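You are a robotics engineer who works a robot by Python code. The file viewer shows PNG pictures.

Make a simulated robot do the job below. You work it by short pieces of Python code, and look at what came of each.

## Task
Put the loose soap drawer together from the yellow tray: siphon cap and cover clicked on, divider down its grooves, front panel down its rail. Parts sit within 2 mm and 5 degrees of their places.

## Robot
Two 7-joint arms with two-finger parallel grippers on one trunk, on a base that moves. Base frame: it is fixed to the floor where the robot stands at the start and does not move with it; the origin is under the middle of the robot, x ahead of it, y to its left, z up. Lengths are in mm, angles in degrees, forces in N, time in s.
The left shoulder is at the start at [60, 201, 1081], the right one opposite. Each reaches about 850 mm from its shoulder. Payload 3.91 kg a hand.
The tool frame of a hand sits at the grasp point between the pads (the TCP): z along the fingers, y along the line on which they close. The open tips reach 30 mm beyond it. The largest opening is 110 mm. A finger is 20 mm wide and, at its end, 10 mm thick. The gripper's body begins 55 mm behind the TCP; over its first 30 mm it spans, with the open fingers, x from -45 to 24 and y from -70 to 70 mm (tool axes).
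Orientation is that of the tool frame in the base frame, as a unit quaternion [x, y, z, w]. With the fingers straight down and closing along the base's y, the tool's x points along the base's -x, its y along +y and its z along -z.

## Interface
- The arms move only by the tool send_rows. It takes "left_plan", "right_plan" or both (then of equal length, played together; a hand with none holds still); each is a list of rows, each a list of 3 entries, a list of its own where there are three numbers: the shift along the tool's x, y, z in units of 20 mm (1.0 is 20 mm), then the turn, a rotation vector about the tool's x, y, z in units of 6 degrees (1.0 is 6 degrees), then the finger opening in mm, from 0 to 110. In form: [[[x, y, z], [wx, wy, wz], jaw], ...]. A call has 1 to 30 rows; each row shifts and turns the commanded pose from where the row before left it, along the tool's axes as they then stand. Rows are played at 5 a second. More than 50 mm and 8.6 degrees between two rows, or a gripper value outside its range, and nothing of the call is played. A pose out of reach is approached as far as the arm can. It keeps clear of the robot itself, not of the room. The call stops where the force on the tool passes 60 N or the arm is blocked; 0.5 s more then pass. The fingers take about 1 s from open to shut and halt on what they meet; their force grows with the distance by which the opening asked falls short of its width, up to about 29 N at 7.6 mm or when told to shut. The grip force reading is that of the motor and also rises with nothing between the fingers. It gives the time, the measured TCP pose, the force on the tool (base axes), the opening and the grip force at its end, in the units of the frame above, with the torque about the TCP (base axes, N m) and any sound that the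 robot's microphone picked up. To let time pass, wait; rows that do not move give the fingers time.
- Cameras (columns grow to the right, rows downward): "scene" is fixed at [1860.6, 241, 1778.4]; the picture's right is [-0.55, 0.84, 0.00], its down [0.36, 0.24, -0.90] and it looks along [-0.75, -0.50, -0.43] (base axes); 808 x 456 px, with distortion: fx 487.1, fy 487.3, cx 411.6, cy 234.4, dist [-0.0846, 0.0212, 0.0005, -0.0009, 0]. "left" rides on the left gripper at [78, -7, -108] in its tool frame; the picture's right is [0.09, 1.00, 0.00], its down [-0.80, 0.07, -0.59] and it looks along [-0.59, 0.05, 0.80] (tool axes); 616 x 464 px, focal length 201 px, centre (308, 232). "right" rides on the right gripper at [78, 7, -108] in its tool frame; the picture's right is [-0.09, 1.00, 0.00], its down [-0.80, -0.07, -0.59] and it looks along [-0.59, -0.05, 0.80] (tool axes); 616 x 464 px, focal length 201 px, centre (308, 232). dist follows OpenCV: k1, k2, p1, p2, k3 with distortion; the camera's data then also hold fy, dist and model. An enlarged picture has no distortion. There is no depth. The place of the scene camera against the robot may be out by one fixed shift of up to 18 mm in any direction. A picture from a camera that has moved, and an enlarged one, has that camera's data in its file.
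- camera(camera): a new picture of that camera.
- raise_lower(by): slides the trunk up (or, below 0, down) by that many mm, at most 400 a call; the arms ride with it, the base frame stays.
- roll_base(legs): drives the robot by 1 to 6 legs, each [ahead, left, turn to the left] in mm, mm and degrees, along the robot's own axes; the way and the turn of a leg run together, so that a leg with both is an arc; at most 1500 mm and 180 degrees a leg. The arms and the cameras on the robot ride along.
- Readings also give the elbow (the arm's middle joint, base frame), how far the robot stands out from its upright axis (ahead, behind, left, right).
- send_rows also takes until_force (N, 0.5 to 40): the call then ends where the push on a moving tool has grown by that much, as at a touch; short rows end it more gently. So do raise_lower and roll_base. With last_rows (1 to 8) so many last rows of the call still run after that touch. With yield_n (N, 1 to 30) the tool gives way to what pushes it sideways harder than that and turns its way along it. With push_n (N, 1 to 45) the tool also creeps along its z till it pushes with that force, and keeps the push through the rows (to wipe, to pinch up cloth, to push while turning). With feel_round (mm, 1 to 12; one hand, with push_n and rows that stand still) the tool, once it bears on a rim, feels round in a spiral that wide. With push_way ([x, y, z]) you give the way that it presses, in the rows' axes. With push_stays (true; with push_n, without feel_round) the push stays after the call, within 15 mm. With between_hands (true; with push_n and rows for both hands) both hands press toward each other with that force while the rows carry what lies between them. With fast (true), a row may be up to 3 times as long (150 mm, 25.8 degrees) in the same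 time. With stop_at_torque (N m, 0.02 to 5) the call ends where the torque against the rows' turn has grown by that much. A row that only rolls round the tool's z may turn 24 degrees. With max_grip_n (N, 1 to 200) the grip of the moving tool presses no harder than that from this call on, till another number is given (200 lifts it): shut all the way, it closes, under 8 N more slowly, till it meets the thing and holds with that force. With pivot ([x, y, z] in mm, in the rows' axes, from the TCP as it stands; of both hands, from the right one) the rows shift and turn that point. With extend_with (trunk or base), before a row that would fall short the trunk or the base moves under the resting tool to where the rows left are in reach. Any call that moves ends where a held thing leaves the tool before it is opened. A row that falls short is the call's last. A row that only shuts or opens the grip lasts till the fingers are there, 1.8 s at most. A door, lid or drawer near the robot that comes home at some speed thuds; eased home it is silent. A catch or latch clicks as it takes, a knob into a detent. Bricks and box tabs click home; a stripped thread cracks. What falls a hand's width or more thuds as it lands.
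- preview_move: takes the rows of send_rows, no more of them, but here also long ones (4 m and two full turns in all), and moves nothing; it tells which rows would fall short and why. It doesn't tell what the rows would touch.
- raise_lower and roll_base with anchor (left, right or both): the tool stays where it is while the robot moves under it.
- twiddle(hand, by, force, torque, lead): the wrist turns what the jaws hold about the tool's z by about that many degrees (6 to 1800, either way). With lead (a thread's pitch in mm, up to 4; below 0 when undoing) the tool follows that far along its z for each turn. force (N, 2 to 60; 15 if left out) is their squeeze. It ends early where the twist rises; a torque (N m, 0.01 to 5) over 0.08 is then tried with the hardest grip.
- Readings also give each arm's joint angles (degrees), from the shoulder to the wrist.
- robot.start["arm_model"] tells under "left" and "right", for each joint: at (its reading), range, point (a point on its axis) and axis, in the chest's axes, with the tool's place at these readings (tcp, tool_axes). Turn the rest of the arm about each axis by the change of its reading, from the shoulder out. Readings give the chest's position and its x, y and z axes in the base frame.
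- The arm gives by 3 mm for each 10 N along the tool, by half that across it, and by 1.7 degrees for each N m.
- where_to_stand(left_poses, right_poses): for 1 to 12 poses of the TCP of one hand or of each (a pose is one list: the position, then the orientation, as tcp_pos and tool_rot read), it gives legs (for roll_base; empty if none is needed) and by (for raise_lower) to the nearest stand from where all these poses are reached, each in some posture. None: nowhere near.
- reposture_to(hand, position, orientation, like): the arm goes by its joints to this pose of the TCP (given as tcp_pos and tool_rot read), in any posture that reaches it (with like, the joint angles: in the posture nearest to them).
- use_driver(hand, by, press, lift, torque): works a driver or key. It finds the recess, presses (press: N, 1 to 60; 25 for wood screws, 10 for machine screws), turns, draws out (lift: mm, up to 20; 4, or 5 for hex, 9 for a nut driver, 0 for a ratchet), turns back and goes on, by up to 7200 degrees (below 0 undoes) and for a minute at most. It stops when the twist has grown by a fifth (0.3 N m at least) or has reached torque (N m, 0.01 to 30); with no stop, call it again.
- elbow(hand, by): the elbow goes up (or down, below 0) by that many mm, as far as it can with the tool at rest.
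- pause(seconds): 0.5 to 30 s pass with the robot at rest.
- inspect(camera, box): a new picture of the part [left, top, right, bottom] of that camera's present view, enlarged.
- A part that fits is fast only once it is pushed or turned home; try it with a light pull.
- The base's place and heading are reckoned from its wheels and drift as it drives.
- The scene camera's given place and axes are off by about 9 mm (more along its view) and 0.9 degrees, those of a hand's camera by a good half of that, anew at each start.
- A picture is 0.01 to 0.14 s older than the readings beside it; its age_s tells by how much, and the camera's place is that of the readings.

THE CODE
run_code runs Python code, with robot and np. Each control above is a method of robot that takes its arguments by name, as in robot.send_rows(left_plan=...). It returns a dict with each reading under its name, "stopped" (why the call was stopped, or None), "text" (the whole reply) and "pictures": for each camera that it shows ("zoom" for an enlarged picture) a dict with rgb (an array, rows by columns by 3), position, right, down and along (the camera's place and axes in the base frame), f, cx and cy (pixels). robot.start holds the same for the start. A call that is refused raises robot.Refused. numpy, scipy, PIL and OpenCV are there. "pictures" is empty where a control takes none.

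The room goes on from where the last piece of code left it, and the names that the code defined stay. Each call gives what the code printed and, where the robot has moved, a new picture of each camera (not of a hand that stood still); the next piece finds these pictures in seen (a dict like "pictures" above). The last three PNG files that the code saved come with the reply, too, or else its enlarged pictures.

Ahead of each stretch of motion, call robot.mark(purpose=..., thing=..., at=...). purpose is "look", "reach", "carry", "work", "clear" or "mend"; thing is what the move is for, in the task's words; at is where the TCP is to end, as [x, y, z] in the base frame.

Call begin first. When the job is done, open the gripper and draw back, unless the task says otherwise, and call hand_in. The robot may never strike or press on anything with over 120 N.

Request:
begin()

```text
The code runs in /workdir/runs/start0.
clock: 0.0
left_tcp_pos: [365.4, 93.2, 1190.0]
left_tool_rot: [0.0, 1.0, 0.0, 0.0]
left_force: [-0.3, 0.1, 0.7]
left_wrist_torque: [0.02, -0.01, 0.01]
left_grip_width: 110.2
left_grasp_force: 0.1
left_joint angles: [-38.1, 11.3, -4.1, 92.3, -15.7, 87.9, 36.1]
left_elbow: [111.9, 276.0, 1406.5]
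right_tcp_pos: [374.6, -241.1, 1109.8]
right_tool_rot: [0.0, 1.0, 0.0, 0.0]
right_force: [-1.0, -1.1, 0.2]
right_wrist_torque: [0.0, -0.01, -0.01]
right_grip_width: 110.3
right_grasp_force: 0.0
right_joint angles: [4.1, 3.8, 12.6, 105.6, -21.5, 74.8, 15.0]
right_elbow: [82.5, -316.5, 1397.4]
trunk travel left (down, up): [-525.0, 65.0]
robot x, y, heading: [-0.9, -2.1, -0.2]
stands out: [420.0, 287.0, 350.0, 387.0]
chest position: [1.7, -0.7, 1080.5]
chest axes: [[1.0, 0.0, -0.0012], [0.0, 1.0, 0.0003], [0.0012, -0.0003, 1.0]]
at 0 s; pictures: scene, right, left
```

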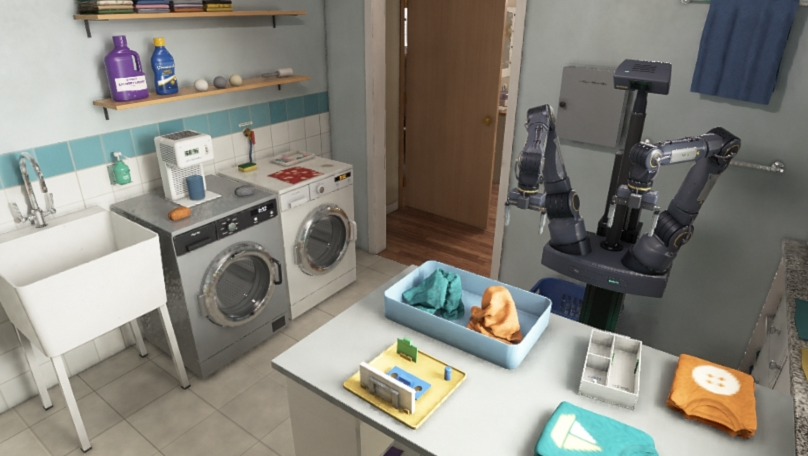

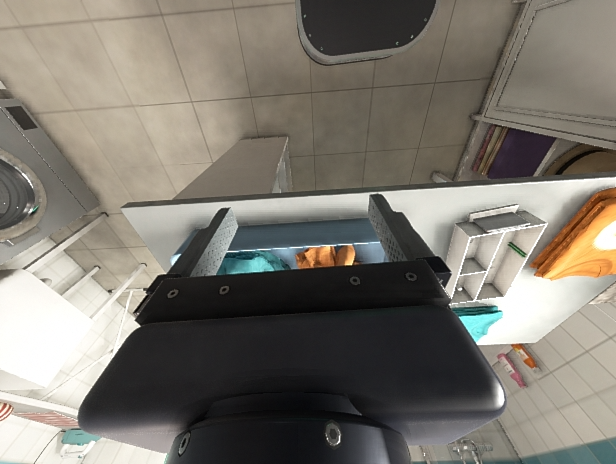

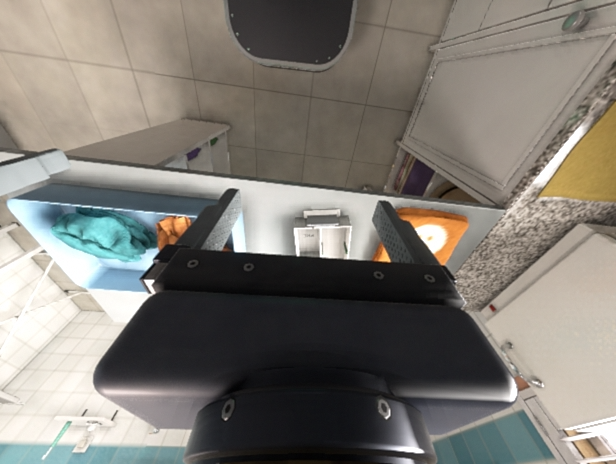

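```python
import json
print(robot.start.keys())
for k,v in robot.start['pictures'].items():
    print(k,{a:b for a,b in v.items() if a!='rgb'})
print(robot.start['arm_model'])
from PIL import Image
def save(p,name): Image.fromarray(np.asarray(p['rgb']).astype(np.uint8)).save(name)
z1=robot.inspect(camera='scene',box=[335,325,475,435])
z2=robot.inspect(camera='scene',box=[550,320,680,420])
print(z1['text'])
for z in (z1,z2):
    print({a:b for a,b in z['pictures']['zoom'].items() if a!='rgb'}, z['pictures']['zoom']['rgb'].shape)
```

```text
dict_keys(['stopped', 'text', 'clock', 'left_tcp_pos', 'left_tool_rot', 'left_force', 'left_wrist_torque', 'left_grip_width', 'left_grasp_force', 'left_joint angles', 'left_elbow', 'right_tcp_pos', 'right_tool_rot', 'right_force', 'right_wrist_torque', 'right_grip_width', 'right_grasp_force', 'right_joint angles', 'right_elbow', 'trunk travel left (down, up)', 'robot x, y, heading', 'stands out', 'chest position', 'chest axes', 'pictures', 'arm_model'])
scene {'position': array([1860.6,  241. , 1778.4]), 'right': array([-0.5494,  0.8355,  0.    ]), 'down': array([ 0.3586,  0.2358, -0.9032]), 'along': array([-0.7547, -0.4963, -0.4291]), 'f': 487.1, 'cx': 411.6, 'cy': 234.4, 'fy': 487.3, 'dist': array([-0.0846,  0.0212,  0.0005, -0.0009,  0.    ]), 'model': 'radial', 'age_s': 0.054}
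right {'position': array([ 297.9, -234.9, 1219.2]), 'right': array([8.91e-02, 9.96e-01, 4.00e-04]), 'down': array([ 0.8001, -0.0718,  0.5956]), 'along': array([ 0.5932, -0.0528, -0.8033]), 'f': 200.6, 'cx': 308.0, 'cy': 232.0, 'age_s': 0.021}
left {'position': array([ 286.7,   85.7, 1297.9]), 'right': array([-8.790e-02,  9.961e-01, -6.000e-04]), 'down': array([0.8009, 0.0711, 0.5945]), 'along': array([ 0.5922,  0.0518, -0.8041]), 'f': 200.6, 'cx': 308.0, 'cy': 232.0, 'age_s': 0.029}
{'left': {'at': [-38.05, 11.33, -4.11, 92.31, -15.74, 87.93, 36.11], 'range': [[-129.0, 129.0], [-84.0, 118.0], [-147.0, 147.0], [2.0, 152.0], [-164.0, 164.0], [-115.0, 115.0], [-172.0, 172.0]], 'point': [[58.9, 146.5, -150.9], [58.7, 201.7, 0.2], [74.2, 224.3, 97.9], [110.6, 277.1, 325.6], [191.2, 218.3, 322.2], [362.5, 93.3, 314.9], [362.6, 93.3, 244.9]], 'axis': [[-0.0012, 0.3432, 0.9393], [0.6167, 0.7396, -0.2695], [-0.1535, -0.2228, -0.9627], [0.5597, 0.7833, -0.2705], [-0.8075, 0.5889, 0.0344], [0.5893, 0.8079, 0.0007], [-0.0017, 0.0004, 1.0]], 'slides': [False, False, False, False, False, False, False], 'tcp': [362.8, 93.2, 109.9], 'tool_axes': [[-1.0, 0.0, -0.0017], [0.0, 1.0, -0.0004], [0.0017, -0.0004, -1.0]]}, 'right': {'at': [4.09, 3.77, 12.61, 105.64, -21.46, 74.79, 15.03], 'range': [[-129.0, 129.0], [-84.0, 118.0], [-147.0, 147.0], [2.0, 152.0], [-164.0, 164.0], [-115.0, 115.0], [-172.0, 172.0]], 'point': [[58.9, -145.9, -150.8], [58.7, -201.1, 0.4], [65.2, -236.2, 95.3], [80.4, -318.1, 316.7], [173.6, -293.3, 290.7], [371.5, -240.5, 235.5], [371.7, -240.6, 165.5]], 'axis': [[0.0012, 0.3426, -0.9395], [0.0709, 0.9371, 0.3418], [0.0644, -0.3463, 0.9359], [-0.1481, 0.9242, 0.3521], [0.933, 0.2487, -0.2602], [-0.2579, 0.9662, -0.0012], [0.0025, -0.0006, -1.0]], 'slides': [False, False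, False, False, False, False, False], 'tcp': [372.0, -240.6, 30.5], 'tool_axes': [[-1.0, 0.0014, -0.0025], [0.0014, 1.0, -0.0006], [0.0025, -0.0006, -1.0]]}}
4.04 times; it has an f, cx and cy of its own
{'position': array([1860.6,  241. , 1778.4]), 'right': array([-0.5494,  0.8355,  0.    ]), 'down': array([ 0.3586,  0.2358, -0.9032]), 'along': array([-0.7547, -0.4963, -0.4291]), 'f': 1966.3, 'cx': 430.6, 'cy': -366.7, 'age_s': 0.054} (455, 808, 3)
{'position': array([1860.6,  241. , 1778.4]), 'right': array([-0.5494,  0.8355,  0.    ]), 'down': array([ 0.3586,  0.2358, -0.9032]), 'along': array([-0.7547, -0.4963, -0.4291]), 'f': 2091.3, 'cx': -494.7, 'cy': -370.9, 'age_s': 0.054} (455, 808, 3)
at 0 s; pictures: 002_zoom.png, 003_zoom.png
```

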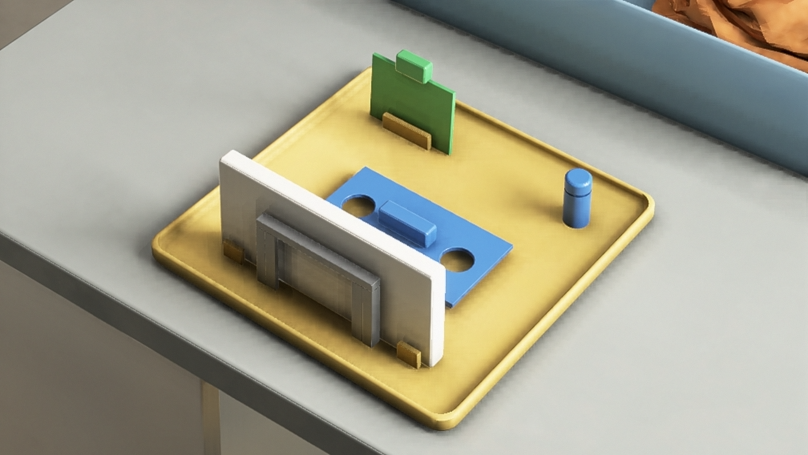

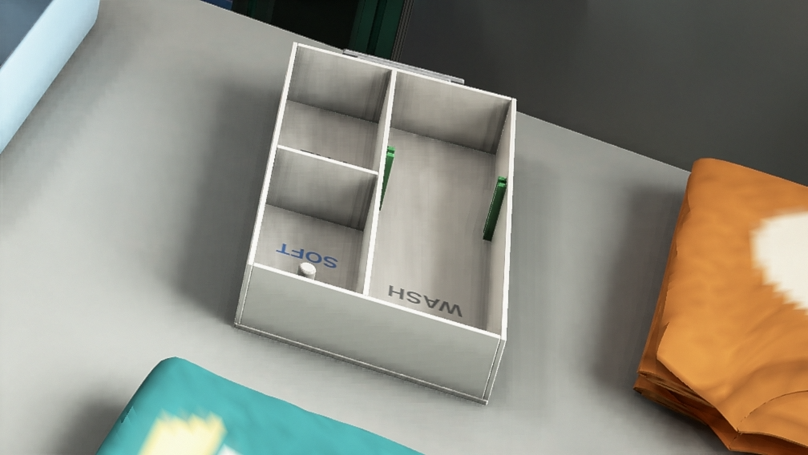

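```python
z3=robot.inspect(camera='left',box=[275,190,375,265])
z4=robot.inspect(camera='right',box=[430,190,560,320])
z5=robot.inspect(camera='scene',box=[570,325,650,415])
for z in (z3,z4,z5):
    print({a:b for a,b in z['pictures']['zoom'].items() if a!='rgb'}, z['pictures']['zoom']['rgb'].shape)
```

```text
{'position': array([ 286.7,   85.7, 1297.9]), 'right': array([-8.790e-02,  9.961e-01, -6.000e-04]), 'down': array([0.8009, 0.0711, 0.5945]), 'along': array([ 0.5922,  0.0518, -0.8041]), 'f': 1235.7, 'cx': 203.3, 'cy': 259.7, 'age_s': 0.029} (464, 616, 3)
{'position': array([ 297.9, -234.9, 1219.2]), 'right': array([8.91e-02, 9.96e-01, 4.00e-04]), 'down': array([ 0.8001, -0.0718,  0.5956]), 'along': array([ 0.5932, -0.0528, -0.8033]), 'f': 716.0, 'cx': -359.4, 'cy': 149.9, 'age_s': 0.021} (464, 616, 3)
{'position': array([1860.6,  241. , 1778.4]), 'right': array([-0.5494,  0.8355,  0.    ]), 'down': array([ 0.3586,  0.2358, -0.9032]), 'along': array([-0.7547, -0.4963, -0.4291]), 'f': 2344.1, 'cx': -574.5, 'cy': -440.9, 'age_s': 0.054} (455, 808, 3)
at 0 s; pictures: 004_zoom.png, 005_zoom.png, 006_zoom.png
```

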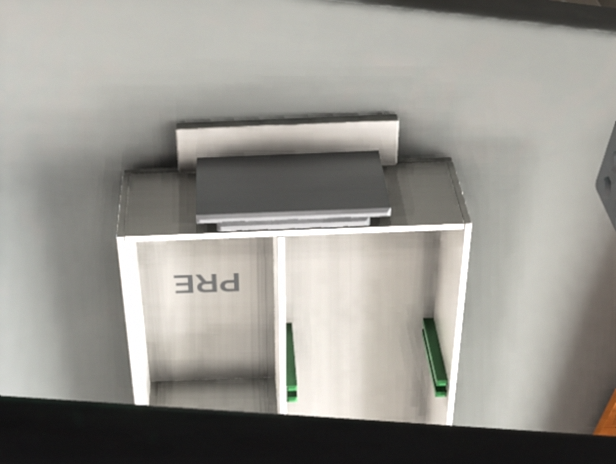

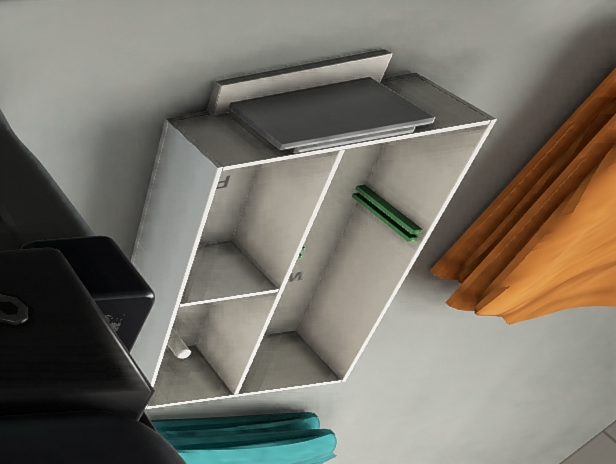

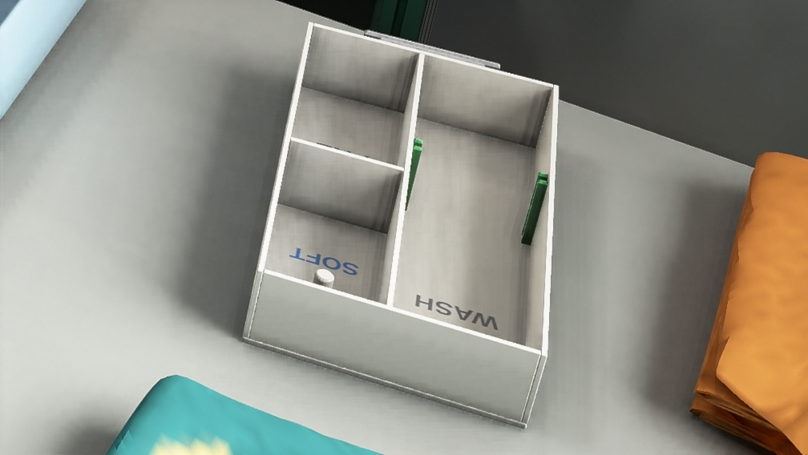

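```python
import cv2
from scipy.spatial.transform import Rotation as Rot
from scipy.optimize import least_squares
np.set_printoptions(precision=2,suppress=True,linewidth=150)
def Z(z): return z['pictures']['zoom']
def ray(p,u,v):
    if 'dist' in p and p['dist'] is not None:
        K=np.array([[p['f'],0,p['cx']],[0,p.get('fy',p['f']),p['cy']],[0,0,1]])
        x,y=cv2.undistortPoints(np.array([[[u,v]]],float),K,np.array(p['dist']))[0,0]
    else:
        x=(u-p['cx'])/p['f'];y=(v-p['cy'])/p['f']
    d=np.array(p['along'])+x*np.array(p['right'])+y*np.array(p['down'])
    return np.array(p['position'],float),d/np.linalg.norm(d)
def onz(p,u,v,z):
    o,d=ray(p,u,v); return o+d*(z-o[2])/d[2]
def tri(*obs):
    A=np.zeros((3,3));b=np.zeros(3);R=[]
    for p,u,v in obs:
        o,d=ray(p,u,v);M=np.eye(3)-np.outer(d,d);A+=M;b+=M@o;R.append((o,M))
    X=np.linalg.solve(A,b)
    return X,np.array([np.linalg.norm(M@(X-o)) for o,M in R])
def proj(p,X):
    X=np.atleast_2d(X)-np.array(p['position'])
    z=X@np.array(p['along'])
    return np.c_[p['cx']+p['f']*(X@np.array(p['right']))/z,p['cy']+p['f']*(X@np.array(p['down']))/z]
L,Rr,S=Z(z3),Z(z4),Z(z5)
print(tri((L,118,237),(Rr,219,167)), tri((L,118,237),(Rr,219,167),(S,310,23)))
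print(tri((L,471,223),(Rr,495,120)), tri((L,471,223),(Rr,495,120),(S,558,85)))
print(tri((Rr,343,380),(S,547,353)))
print(tri((Rr,146,408),(S,258,269)))
print('peg',tri((Rr,185,353),(S,324,275)))
print('bottom',tri((L,124,171),(Rr,166,120)),tri((L,451,157),(Rr,415,73)))
```

```text
(array([580.18,  76.33, 891.11]), array([1.8, 1.8])) (array([572.93,  63.18, 901.74]), array([13.77,  2.96, 16.19]))
(array([561.34, 217.68, 889.59]), array([1.44, 1.44])) (array([551.73, 199.2 , 903.06]), array([13.75,  0.55, 13.99]))
(array([784.36, 225.59, 900.66]), array([6.02, 6.02]))
(array([804.92,  89.25, 902.77]), array([9.78, 9.78]))
peg (array([766.9 , 116.09, 883.62]), array([9.01, 9.01]))
bottom (array([581.32,  76.11, 840.28]), array([2.19, 2.19])) (array([561.6 , 217.94, 838.39]), array([1.23, 1.23]))
at 0 s; pictures: none, as the robot has not moved
```

```python
S1=Z(z1)
for n,(u,v) in dict(a=(310,23),b=(558,85),c=(547,353),d=(258,269)).items(): print(n,onz(S,u,v,891))
for n,(u,v) in dict(a=(219,167),b=(495,120),c=(343,380),d=(146,408)).items(): print(n,onz(Rr,u,v,891))
print('bott',onz(S,243,340,839),onz(S,526,429,839))
print('tray')
for n,(u,v) in dict(a=(370,68),b=(655,203),c=(445,425),d=(152,245)).items(): print(n,onz(S1,u,v,849))
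for n,(u,v,z) in dict(cap=(576,222,843),div1=(371,116,843),div2=(451,154,843),cov1=(365,167,848),cov2=(513,245,848),cov3=(451,305,848),pan1=(222,254,843),pan2=(432,368,843)).items(): print(n,onz(S1,u,v,z))
sc=robot.start['pictures']['scene']
for n,(u,v) in dict(t1=(272,361),t2=(413,265),t3=(790,390),basin1=(428,261),basin2=(552,300),basin3=(513,349),basin4=(384,292)).items(): print(n,onz(sc,u,v,839 if n[0]=='t' else 910))
Image.fromarray(sc['rgb']).resize((1616,912),Image.LANCZOS).save('s.png')
za=robot.inspect(camera='scene',box=[350,350,430,425])
zb=robot.inspect(camera='scene',box=[385,330,465,400])
```

```text
a [559.76  44.82 891.  ]
b [540.63 185.17 891.  ]
c [778.69 220.83 891.  ]
d [798.17  79.13 891.  ]
a [582.63  77.21 891.  ]
b [562.03 216.63 891.  ]
c [801.19 248.79 891.  ]
d [824.8  113.41 891.  ]
bott [796.56  78.38 839.  ] [779.51 220.66 839.  ]
tray
a [ 887.28 -453.59  849.  ]
b [ 900.64 -206.53  849.  ]
c [1140.37 -222.36  849.  ]
d [1120.7  -467.52  849.  ]
cap [ 940.65 -245.64  843.  ]
div1 [ 926.36 -425.51  843.  ]
div2 [ 929.18 -354.14  843.  ]
cov1 [ 978.79 -393.99  848.  ]
cov2 [ 987.74 -267.3   848.  ]
cov3 [1056.   -272.46  848.  ]
pan1 [1096.76 -427.6   843.  ]
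pan2 [1102.71 -256.36  843.  ]
t1 [1154.09 -712.56  839.  ]
t2 [ 441.81 -685.36  839.  ]
t3 [470.83 587.34 839.  ]
basin1 [ 492.66 -585.4   910.  ]
basin2 [ 497.81 -107.2   910.  ]
basin3 [ 800.78 -116.62  910.  ]
basin4 [ 757.08 -594.67  910.  ]
at 0 s; pictures: s.png
```

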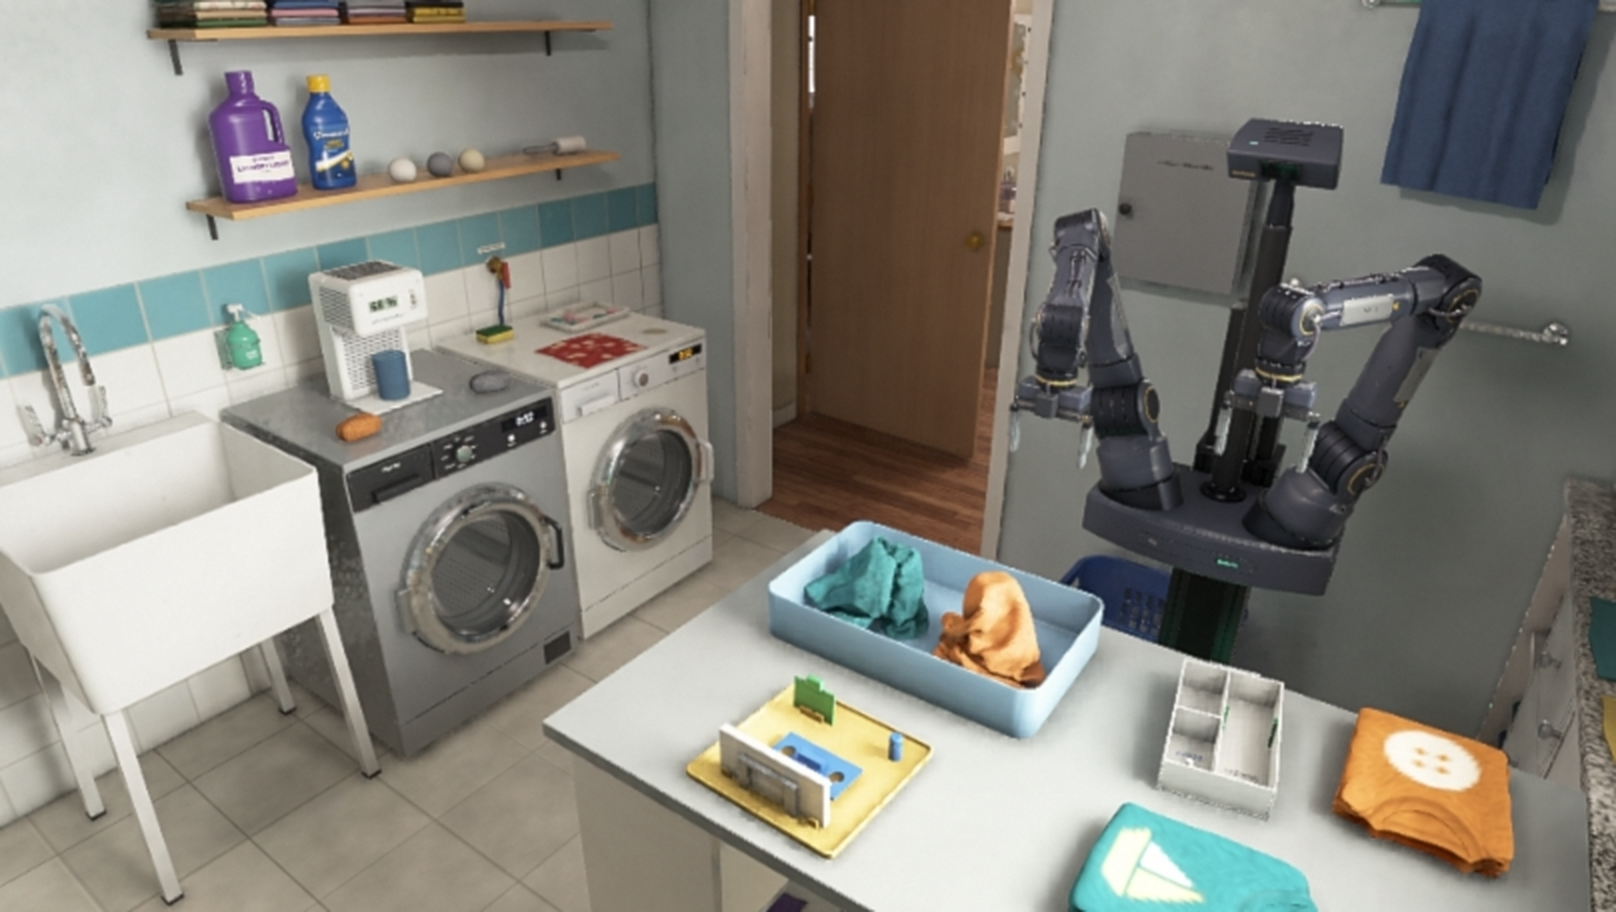

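```python
save(Z(za),'a.png');save(Z(zb),'b.png')
print({a:b for a,b in Z(za).items() if a!='rgb'},{a:b for a,b in Z(zb).items() if a!='rgb'})
Image.fromarray(robot.start['pictures']['left']['rgb']).resize((1232,928),Image.LANCZOS).save('c.png')
```

```text
{'position': array([1860.6,  241. , 1778.4]), 'right': array([-0.55,  0.84,  0.  ]), 'down': array([ 0.36,  0.24, -0.9 ]), 'along': array([-0.75, -0.5 , -0.43]), 'f': 2881.5, 'cx': 533.0, 'cy': -686.7, 'age_s': 0.054} {'position': array([1860.6,  241. , 1778.4]), 'right': array([-0.55,  0.84,  0.  ]), 'down': array([ 0.36,  0.24, -0.9 ]), 'along': array([-0.75, -0.5 , -0.43]), 'f': 3107.0, 'cx': 317.1, 'cy': -611.5, 'age_s': 0.054}
at 0 s; pictures: a.png, b.png, c.png
```

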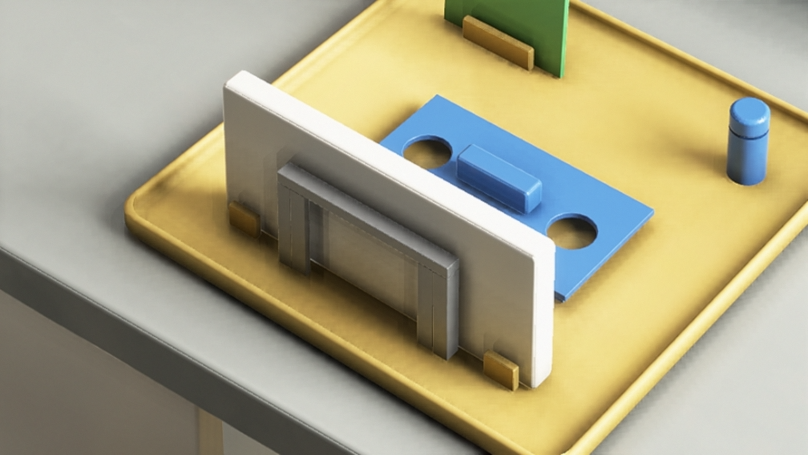

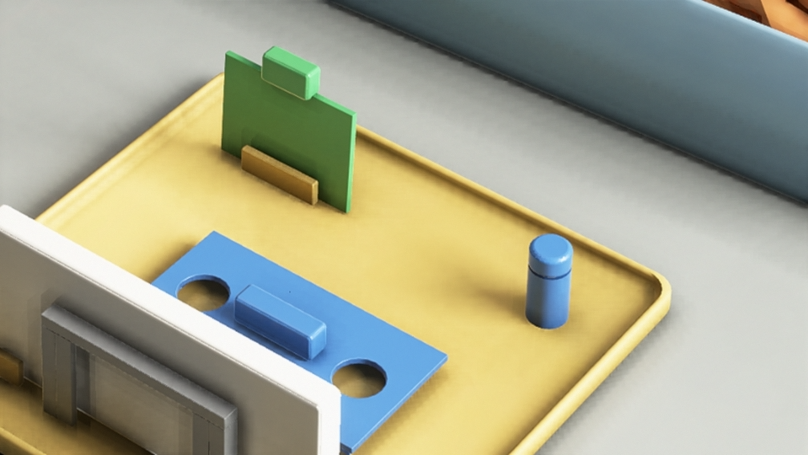

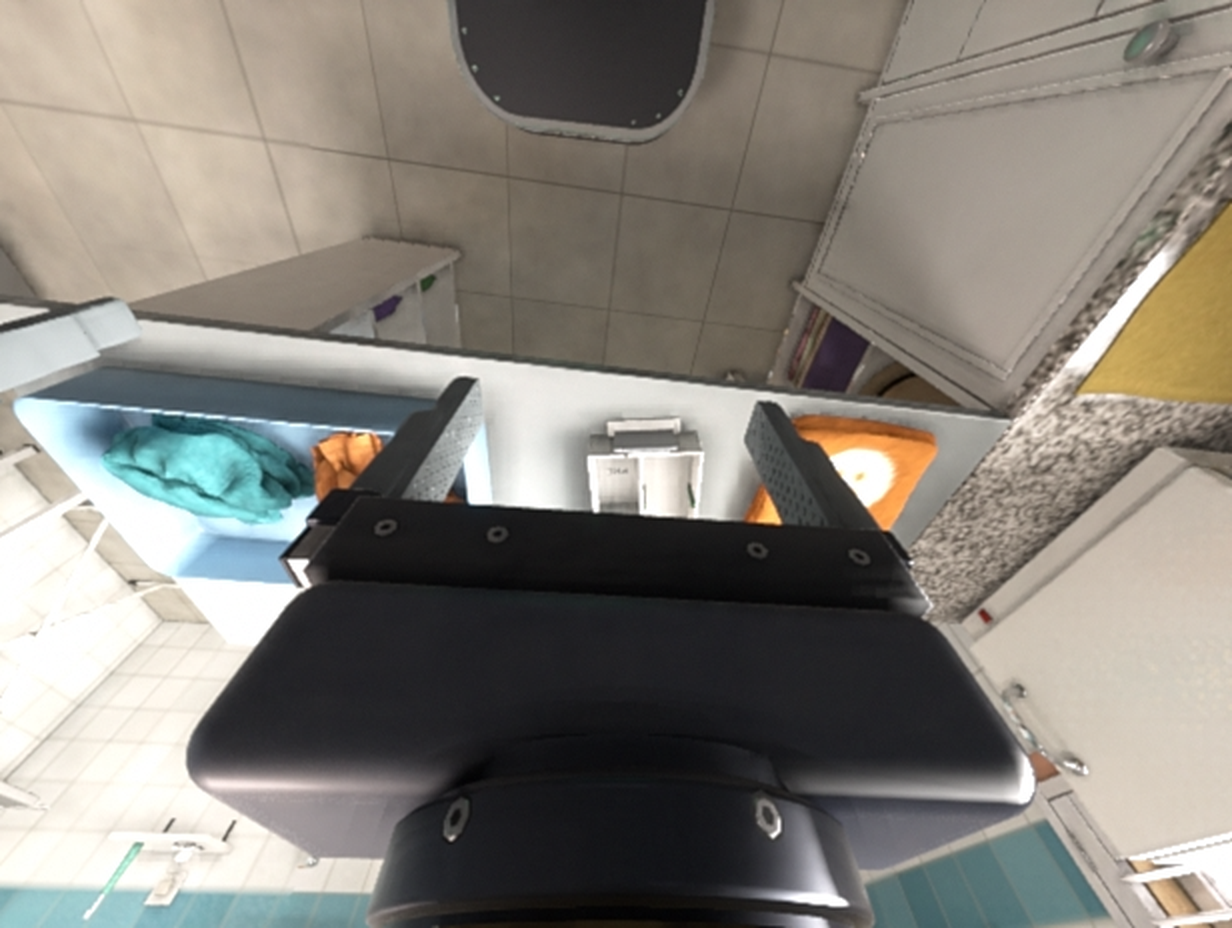

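```python
Lp=robot.start['pictures']['left'];Rp=robot.start['pictures']['right']
print('cab floor L',onz(Lp,230,126,0),onz(Lp,182,119,0),'R',onz(Rp,289,137,0),onz(Rp,240,139,0))
print('counter floor',onz(Lp,432,48,0),onz(Lp,398,144,0))
print('table edge',onz(Lp,250,180,839),onz(Lp,503,210,839),onz(Rp,122,207,839),onz(Rp,600,178,839))
print('base front',tri((Lp,290,70),(Rp,355,63)))
for z in (100,200,300): print(z,onz(Lp,290,70,z),onz(Lp,228,20,z),onz(Lp,355,20,z))
# chest
for z in (800,830,860,890): print(z,onz(sc,542,265,z),onz(sc,662,297,z),onz(sc,605,288,z))
def Rdown(yaw):  # tool pointing down; yaw 0: tool x = -X
    return Rot.from_euler('z',yaw,degrees=True)*Rot.from_quat([0,1,0,0])
def pose(p,yaw): return list(map(float,p))+list(map(float,Rdown(yaw).as_quat()))
tests={'panel':[pose((1116,-311,925),90),pose((1116,-311,1020),90)],
'panel-':[pose((1116,-311,925),-90),pose((1116,-311,1020),-90)],
'all':[pose((1116,-311,925),90),pose((1116,-311,1020),90),pose((555,145,925),98),pose((783,143,900),8),pose((962,-215,895),0)],
'cap':[pose((783,143,900),8),pose((962,-215,895),0)]}
for k,v in tests.items():
    for h in ('right_poses','left_poses'):
        try: print(k,h,robot.where_to_stand(**{h:v})['text'])
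        except Exception as e: print(k,h,e)
```

```text
cab floor L [ 522.56 -347.42    0.  ] [ 510.41 -614.1     0.  ] R [ 529.13 -361.98    0.  ] [ 514.81 -638.24    0.  ]
counter floor [ 97.5  664.87   0.  ] [532.13 655.36   0.  ]
table edge [483.09 -36.27 839.  ] [507.7  619.73 839.  ] [ 475.84 -653.84  839.  ] [498.26 324.25 839.  ]
base front (array([240.76, -10.12,   2.08]), array([1.19, 1.19]))
100 [243.14  -2.92 100.  ] [ 103.39 -266.1   100.  ] [ 56.9  261.34 100.  ]
200 [246.77   4.48 200.  ] [ 118.69 -236.73  200.  ] [ 76.08 246.68 200.  ]
300 [250.41  11.88 300.  ] [ 133.99 -207.36  300.  ] [ 95.27 232.02 300.  ]
800 [  89.3  -274.49  800.  ] [ 79.92 196.27 800.  ] [131.89  -4.88 800.  ]
830 [ 143.61 -258.68  830.  ] [134.52 197.64 830.  ] [184.89   2.65 830.  ]
860 [ 197.92 -242.87  860.  ] [189.12 199.01 860.  ] [237.9   10.19 860.  ]
890 [ 252.24 -227.07  890.  ] [243.72 200.38 890.  ] [290.9   17.73 890.  ]
panel right_poses legs: None
by: None
panel left_poses legs: [[900.0, -975.0, 0.0]]
by: 0.0
panel- right_poses legs: None
by: None
panel- left_poses legs: [[900.0, -975.0, 0.0]]
by: 0.0
all right_poses legs: None
by: None
all left_poses legs: None
by: None
cap right_poses legs: [[375.0, 0.0, 0.0], [0.0, 0.0, 15.0]]
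by: -200.0
cap left_poses legs: [[375.0, 0.0, 0.0], [0.0, 0.0, -60.0]]
by: -200.0
at 0 s; pictures: scene
```

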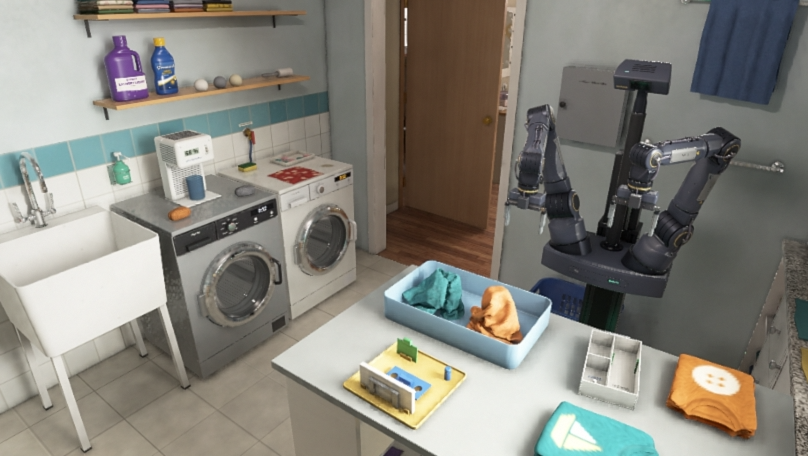

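```python
zc=robot.inspect(camera='scene',box=[510,190,710,330])
zd=robot.inspect(camera='scene',box=[150,220,450,456])
ze=robot.inspect(camera='right',box=[0,0,330,260])
for z in (zc,zd,ze): print({a:b for a,b in Z(z).items() if a in('f','cx','cy')})
print('washers',[onz(sc,u,v,0) for u,v in [(203,379),(291,325),(356,285),(376,254),(88,452),(187,388)]])
```

```text
{'f': 1531.6, 'cx': -237.5, 'cy': 144.3}
{'f': 905.9, 'cx': 620.0, 'cy': 27.5}
{'f': 358.0, 'cx': 549.7, 'cy': 414.0}
washers [array([  833.65, -1758.55,     0.  ]), array([  223.91, -1722.42,     0.  ]), array([ -365.14, -1687.87,     0.  ]), array([ -814.43, -1852.45,     0.  ]), array([ 1434.92, -1779.11,    -0.  ]), array([  924.25, -1769.39,     0.  ])]
at 0 s; pictures: 018_zoom.png, 019_zoom.png, 020_zoom.png
```

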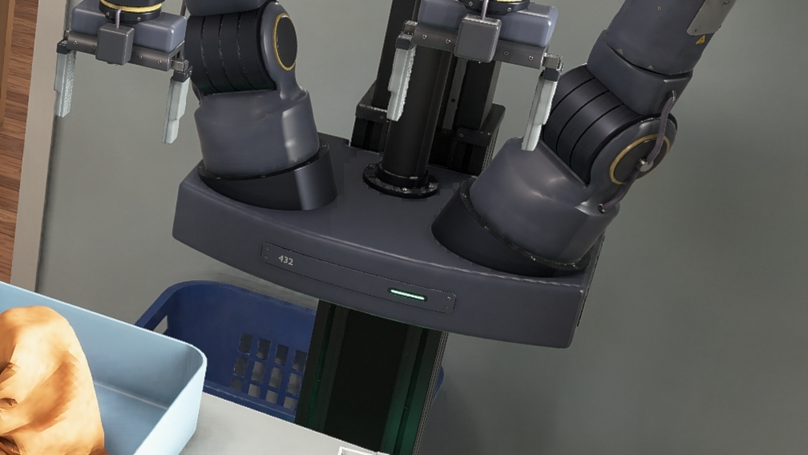

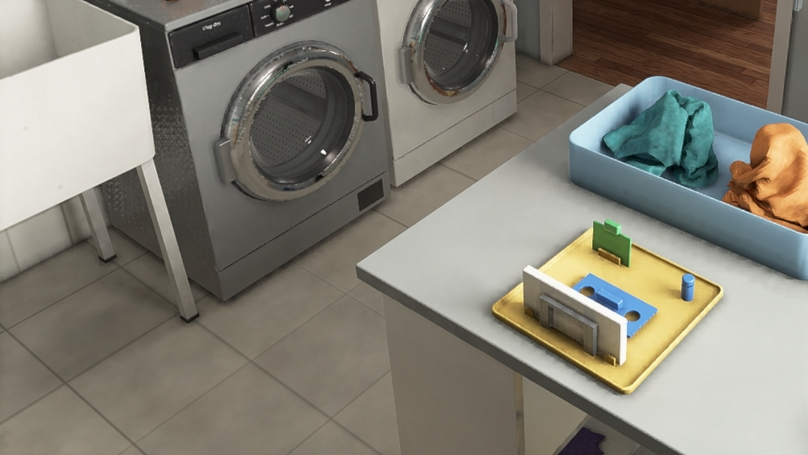

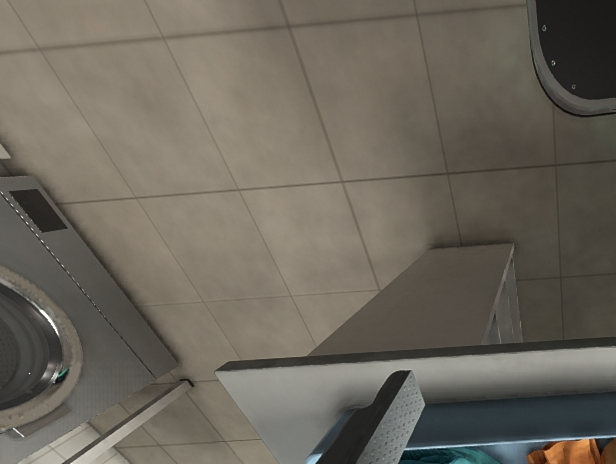

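```python
C,D,E=Z(zc),Z(zd),Z(ze)
print('tablecorner',onz(E,216,370,839),'washer',onz(E,179,364,0),onz(E,188,384,0))
obs=[(C,394,118,(365.4,93.2-60,1160)),(C,527,150,(365.4,93.2+60,1160)),(C,62,115,(374.6,-241.1-60,1079.8)),(C,170,142,(374.6,-241.1+60,1079.8)),
(S,310,23,(580.2,76.3,891)),(S,558,85,(561.3,217.7,890)),(D,621,84,onz(E,216,370,839)),(D,222,301,onz(E,179,364,0)),(D,189,321,onz(E,188,384,0))]
def corr(p,x):
    q=dict(p);R=Rot.from_rotvec(x[3:6]*np.pi/180)
    q['position']=np.array(p['position'])+x[:3]
    for k in('right','down','along'): q[k]=R.apply(p[k])
    return q
def res(x):
    r=[]
    for p,u,v,X in obs:
        o,d=ray(corr(p,x),u,v);w=np.array(X)-o;r+=list((w-d*(w@d))/(3 if X[2]>100 else 15))
    return np.r_[r,x[:3]/10,x[3:]/0.9]
sol=least_squares(res,np.zeros(6));xs=sol.x;print(xs,sol.fun)
Cc=corr(C,xs);S1c=corr(S1,xs);Sc=corr(S,xs);Dc=corr(D,xs);scc=corr(sc,xs)
for z in (800,820,840,860): print(z,onz(Cc,173,237,z),onz(Cc,569,347,z),onz(Cc,360,310,z))
for n,(u,v,z) in dict(cap=(576,222,843),div1=(371,116,843),div2=(451,154,843),cov1=(365,167,848),cov2=(513,245,848),cov3=(451,305,848),pan1=(222,254,843),pan2=(432,368,843)).items(): print(n,onz(S1c,u,v,z))
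print('table',onz(Dc,357,265,839),onz(Dc,621,84,839))
for n,(u,v) in dict(a=(310,23),b=(558,85),c=(547,353),d=(258,269)).items(): print(n,onz(Sc,u,v,891))
print('washers',[onz(scc,u,v,0) for u,v in [(203,379),(291,325),(356,285),(376,254),(88,452),(187,388)]])
```

```text
tablecorner [ 476.46 -656.51  839.  ] washer [  832.92 -1711.45     0.  ] [  920.82 -1738.99     0.  ]
[32.95  8.22 14.15  0.71  0.11 -0.63] [-0.67 -0.12  1.64 -0.85 -1.51  2.24 -1.86  2.95  1.62 -1.24  1.14  1.92  1.34 -0.13 -1.94  1.63 -0.28 -2.42  3.03 -1.84 -2.81 -0.85  0.37  0.09
 -1.08 -0.2   0.79  3.29  0.82  1.41  0.79  0.13 -0.7 ]
800 [  84.9  -246.75  800.  ] [ 82.51 235.8  800.  ] [135.57   7.83 800.  ]
820 [ 121.34 -236.75  820.  ] [119.   236.07 820.  ] [171.    12.69 820.  ]
840 [ 157.78 -226.76  840.  ] [155.49 236.34 840.  ] [206.42  17.55 840.  ]
860 [ 194.23 -216.76  860.  ] [191.99 236.61 860.  ] [241.84  22.42 860.  ]
cap [ 956.51 -220.68  843.  ]
div1 [ 942.28 -400.79  843.  ]
div2 [ 945.03 -329.4   843.  ]
cov1 [ 995.2  -369.87  848.  ]
cov2 [1004.17 -242.99  848.  ]
cov3 [1073.26 -248.86  848.  ]
pan1 [1114.4  -404.53  843.  ]
pan2 [1120.57 -233.08  843.  ]
table [1171.26 -690.24  839.  ] [ 454.64 -659.03  839.  ]
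a [567.64  75.56 891.  ]
b [547.08 218.33 891.  ]
c [789.96 251.97 891.  ]
d [810.39 107.77 891.  ]
washers [array([  846.02, -1707.78,     0.  ]), array([  237.95, -1666.95,     0.  ]), array([ -350.58, -1627.78,     0.  ]), array([ -798.77, -1785.71,     0.  ]), array([ 1444.64, -1733.19,     0.  ]), array([  936.25, -1719.21,     0.  ])]
at 0 s; pictures: none, as the robot has not moved
```

```python
state={'r':robot.start}
def upd(r):
    state['r']=r; return r
def cur(h):
    r=state['r']; return np.array(r[h+'_tcp_pos'],float),Rot.from_quat(r[h+'_tool_rot'])
def rows_from(p0,R0,poses,jaws):
    out=[];p,R=np.array(p0,float),R0
    for (q,Q),j in zip(poses,jaws):
        d=R.inv().apply(np.array(q)-p)/20; w=np.degrees((R.inv()*Q).as_rotvec())/6
        out.append([[float(a) for a in d],[float(a) for a in w],float(j)]); p,R=np.array(q,float),Q
    return out
def rel(p,yaw,b):
    Rb=Rot.from_euler('z',b[2],degrees=True)
    return Rb.inv().apply(np.array(p,float)-[b[0],b[1],0]),Rdown(yaw-b[2])
def prev(h,targets,b):
    p0,R0=cur(h);ps=[rel(p,y,b) for p,y in targets]
    r=robot.preview_move(**{h+'_plan':rows_from(p0,R0,ps,[60]*len(ps))}); print(r['text'])
b=(245,-20,15)
prev('right',[((900,-220,1000),0),((957,-221,900),0),((957,-221,980),0),((785,140,980),8),((785,140,900),8)],b)
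prev('right',[((900,-320,1000),0),((944,-365,1000),88),((944,-365,920),88),((944,-365,1010),88),((650,195,1010),98),((650,195,920),98)],b)
prev('right',[((900,-320,1000),0),((944,-365,1000),-88),((944,-365,920),-88),((944,-365,1010),-88),((650,195,1010),-82),((650,195,920),-82)],b)
prev('left',[((550,145,1020),98),((550,145,925),98)],b)
print('basin',tri((Lp,8,200),(Rp,172,258)), [onz(scc,u,v,915) for u,v in [(428,261),(552,300),(513,349),(384,292)]])
```

```text
every row is in reach
every row is in reach
every row is in reach
every row is in reach
basin (array([ 540.07, -519.64,  930.4 ]), array([8.52, 8.52])) [array([ 512.01, -552.97,  915.  ]), array([513.18, -76.07, 915.  ]), array([819.64, -88.65, 915.  ]), array([ 777.71, -564.56,  915.  ])]
at 0 s; pictures: scene
```

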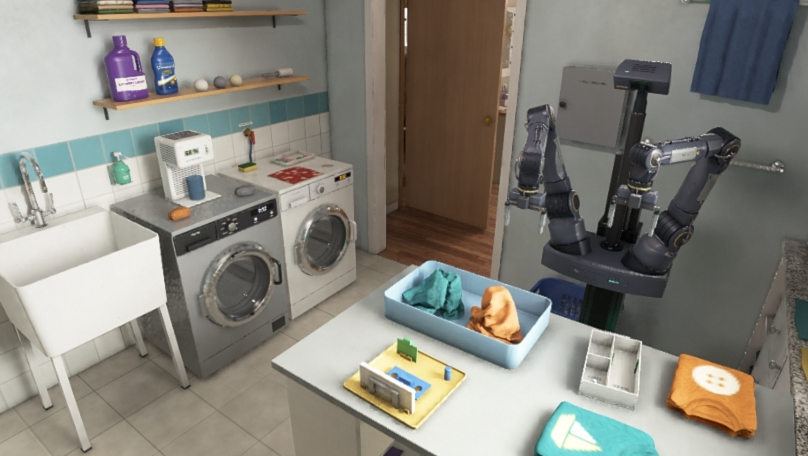

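```python
robot.mark(purpose='reach',thing='siphon cap',at=[957,-221,900])
r=upd(robot.roll_base(legs=[[238,-50,15]]));print(r['text'])
```

```text
clock: 6.3
left_tcp_pos: [566.3, 161.8, 1190.1]
left_tool_rot: [-0.126, 0.992, 0.0, 0.0]
left_force: [-1.2, 0.3, 0.2]
left_wrist_torque: [0.0, 0.0, 0.01]
left_grip_width: 110.2
left_grasp_force: 0.0
left_joint angles: [-38.0, 11.4, -4.1, 92.3, -15.7, 88.0, 36.1]
left_elbow: [273.3, 277.4, 1406.0]
right_tcp_pos: [657.6, -156.8, 1111.2]
right_tool_rot: [-0.126, 0.992, 0.0, -0.001]
right_force: [-0.6, 0.4, 0.6]
right_wrist_torque: [-0.03, 0.04, -0.01]
right_grip_width: 110.3
right_grasp_force: 0.0
right_joint angles: [4.1, 3.7, 12.6, 105.6, -21.4, 74.9, 15.0]
right_elbow: [394.4, -303.7, 1394.5]
trunk travel left (down, up): [-525.0, 65.0]
robot x, y, heading: [235.9, -17.3, 14.7]
stands out: [420.0, 287.0, 350.0, 387.0]
chest position: [235.6, -18.5, 1081.5]
chest axes: [[0.9681, 0.2506, -0.0012], [-0.2506, 0.9681, 0.0003], [0.0013, 0.0, 1.0]]
stops so far: 1
stopped in leg 1: the robot was blocked (the scanner: something stands in the base's way); the commanded pose is now the measured one
at 6 s; pictures: scene, right, left
```

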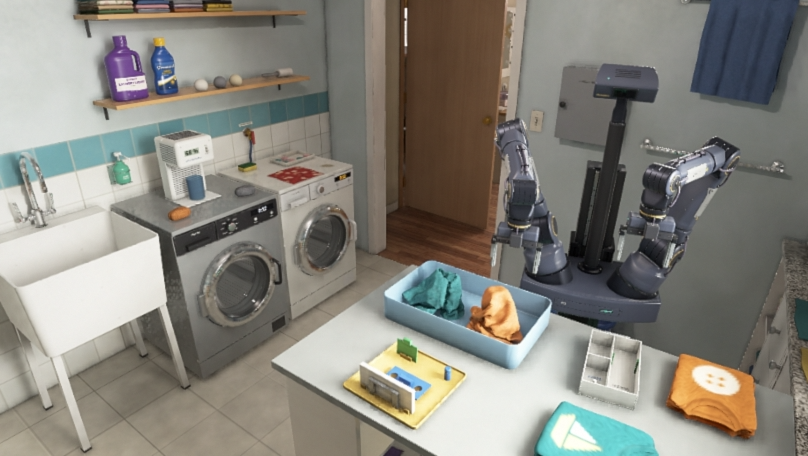

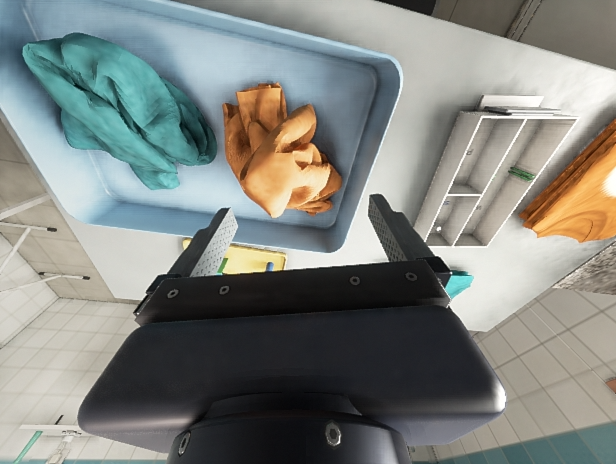

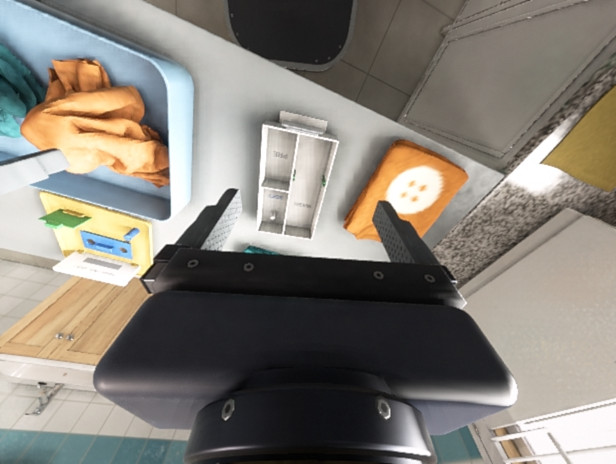

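```python
views={}
def zoom(cam,box,name=None):
    z=Z(robot.inspect(camera=cam,box=box))
    if cam!='scene': z['tcp']=cur(cam)
    z['cam']=cam; z['base']=state['r']['robot x, y, heading']
    if name: views[name]=z
    print(name,round(z['f'],1),round(z['cx'],1),round(z['cy'],1))
    return z
L1=zoom('left',[225,105,375,245],'L1')
R1=zoom('right',[405,88,595,252],'R1')
L1t=zoom('left',[30,180,165,290],'L1t')
```

```text
L1 664.9 334.5 420.9
R1 567.6 -235.2 407.4
L1t 846.2 1195.9 219.3
at 6 s; pictures: 028_zoom.png, 029_zoom.png, 030_zoom.png
```

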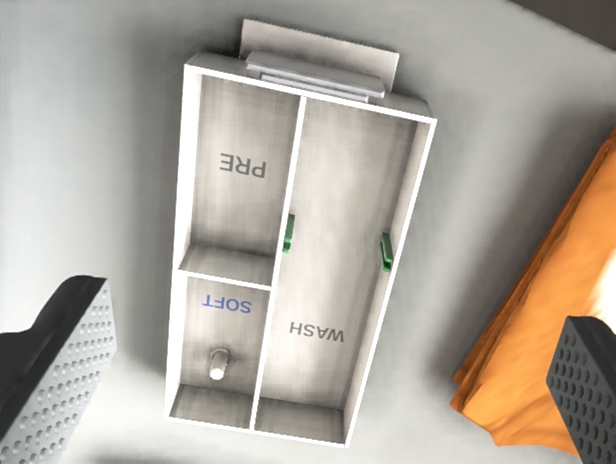

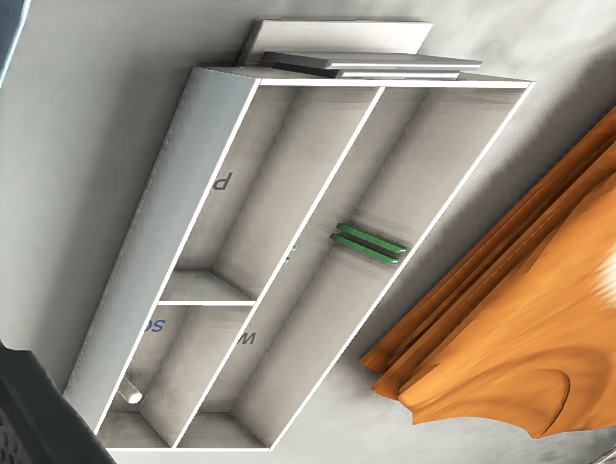

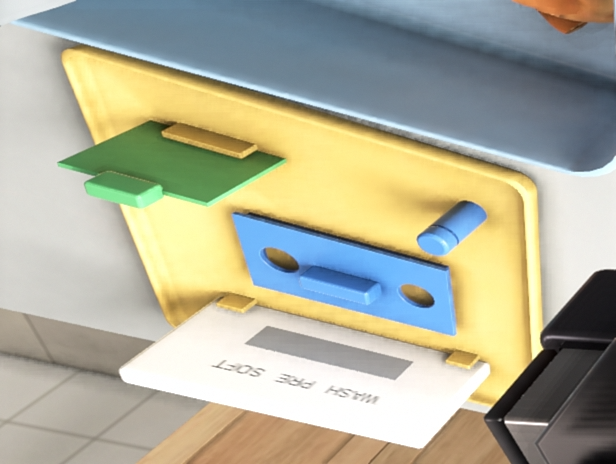

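```python
for n,a,b_ in [('c00',(185,64),(258,78)),('c01',(436,119),(535,81)),('c11',(347,446),(271,450)),('mid0',(303,96),(382,87)),('cross',(265,287),(256,303)),('cross0',(177,271),(160,302)),('post',(217,373),(134,398)),('mid1',(253,430),(175,448))]:
    print(n,tri((L1,*a),(R1,*b_)))
L1a=zoom('left',[250,170,320,240],'L1a')
L1b=zoom('left',[260,100,345,165],'L1b')
R1t=zoom('right',[205,235,305,285],'R1t')
```

```text
c00 (array([574.99,  79.03, 891.02]), array([1.42, 1.42]))
c01 (array([554.08, 220.47, 888.97]), array([0.56, 0.56]))
c11 (array([796.02, 254.66, 890.51]), array([1.01, 1.01]))
mid0 (array([568.55, 144.78, 889.99]), array([1.15, 1.15]))
cross (array([685.44, 156.39, 895.31]), array([1.38, 1.38]))
cross0 (array([695.35,  99.27, 892.42]), array([1.59, 1.59]))
post (array([778.24, 142.7 , 870.8 ]), array([2.01, 2.01]))
mid1 (array([805.4 , 180.72, 890.99]), array([1.27, 1.27]))
L1a 1329.7 460.5 411.0
L1b 1432.0 347.3 942.3
R1t 1235.7 634.5 59.5
at 6 s; pictures: 031_zoom.png, 032_zoom.png, 033_zoom.png
```

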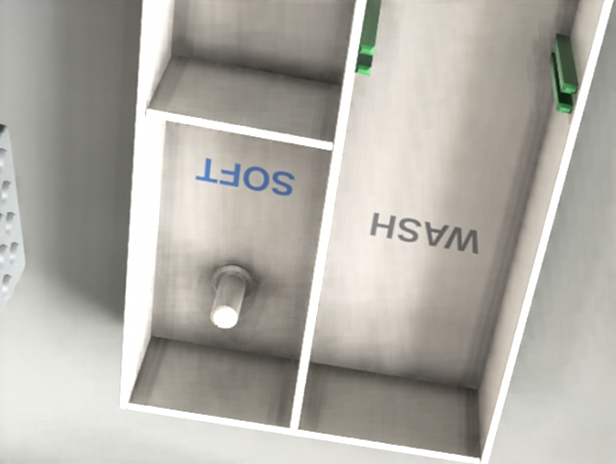

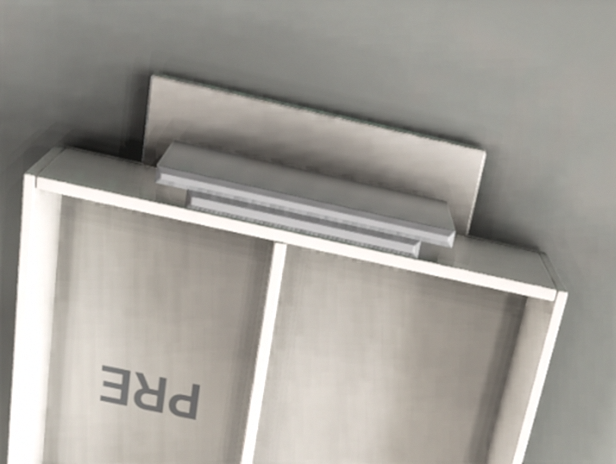

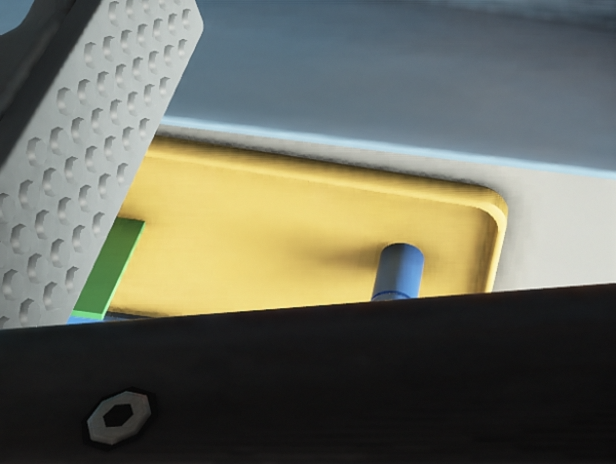

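```python
B=corr(Z(zb),xs);A_=corr(Z(za),xs)
print('cap top',tri((L1t,433,240),(B,551,248)),'bot',tri((L1t,471,213),(B,547,315)),tri((L1t,471,213),(R1t,402,257)),onz(R1t,402,257,843),onz(L1t,471,213,843))
print('div top',tri((L1t,57,164),(B,226,52)),tri((L1t,209,205),(B,355,113)))
print('div bot',tri((L1t,152,121),(B,221,149)),tri((L1t,287,158),(B,349,212)))
print('cover',tri((L1t,232,213),(B,214,231)),tri((L1t,448,266),(B,447,355)))
print('panel',tri((L1t,120,373),(A_,243,71)),tri((L1t,421,447),(A_,554,243)))
Rf1=zoom('right',[180,195,260,285],'Rf1')
Rf2=zoom('right',[360,185,440,275],'Rf2')
Rf3=zoom('right',[120,185,470,330],'Rf3')
```

```text
cap top (array([ 959.48, -213.72,  880.71]), array([6.99, 6.99])) bot (array([ 962.5 , -212.66,  847.1 ]), array([6.38, 6.38])) (array([ 963.89, -206.01,  848.15]), array([3.64, 3.64])) [ 974.56 -206.8   843.  ] [ 963.97 -207.85  843.  ]
div top (array([ 948.91, -389.88,  900.43]), array([7.92, 7.92])) (array([ 952.9 , -317.52,  900.82]), array([7.95, 7.95]))
div bot (array([ 951.88, -390.4 ,  846.82]), array([7.94, 7.94])) (array([ 954.86, -318.43,  846.68]), array([7.47, 7.47]))
cover (array([1007.56, -355.88,  855.23]), array([7.97, 7.97])) (array([1013.23, -232.  ,  852.39]), array([7.91, 7.91]))
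panel (array([1106.59, -393.03,  921.19]), array([8.85, 8.85])) (array([1119.77, -219.28,  923.25]), array([8.27, 8.27]))
Rf1 1034.2 761.7 190.8
Rf2 1034.2 -166.3 242.3
Rf3 353.1 330.9 187.1
at 6 s; pictures: 034_zoom.png, 035_zoom.png, 036_zoom.png
```

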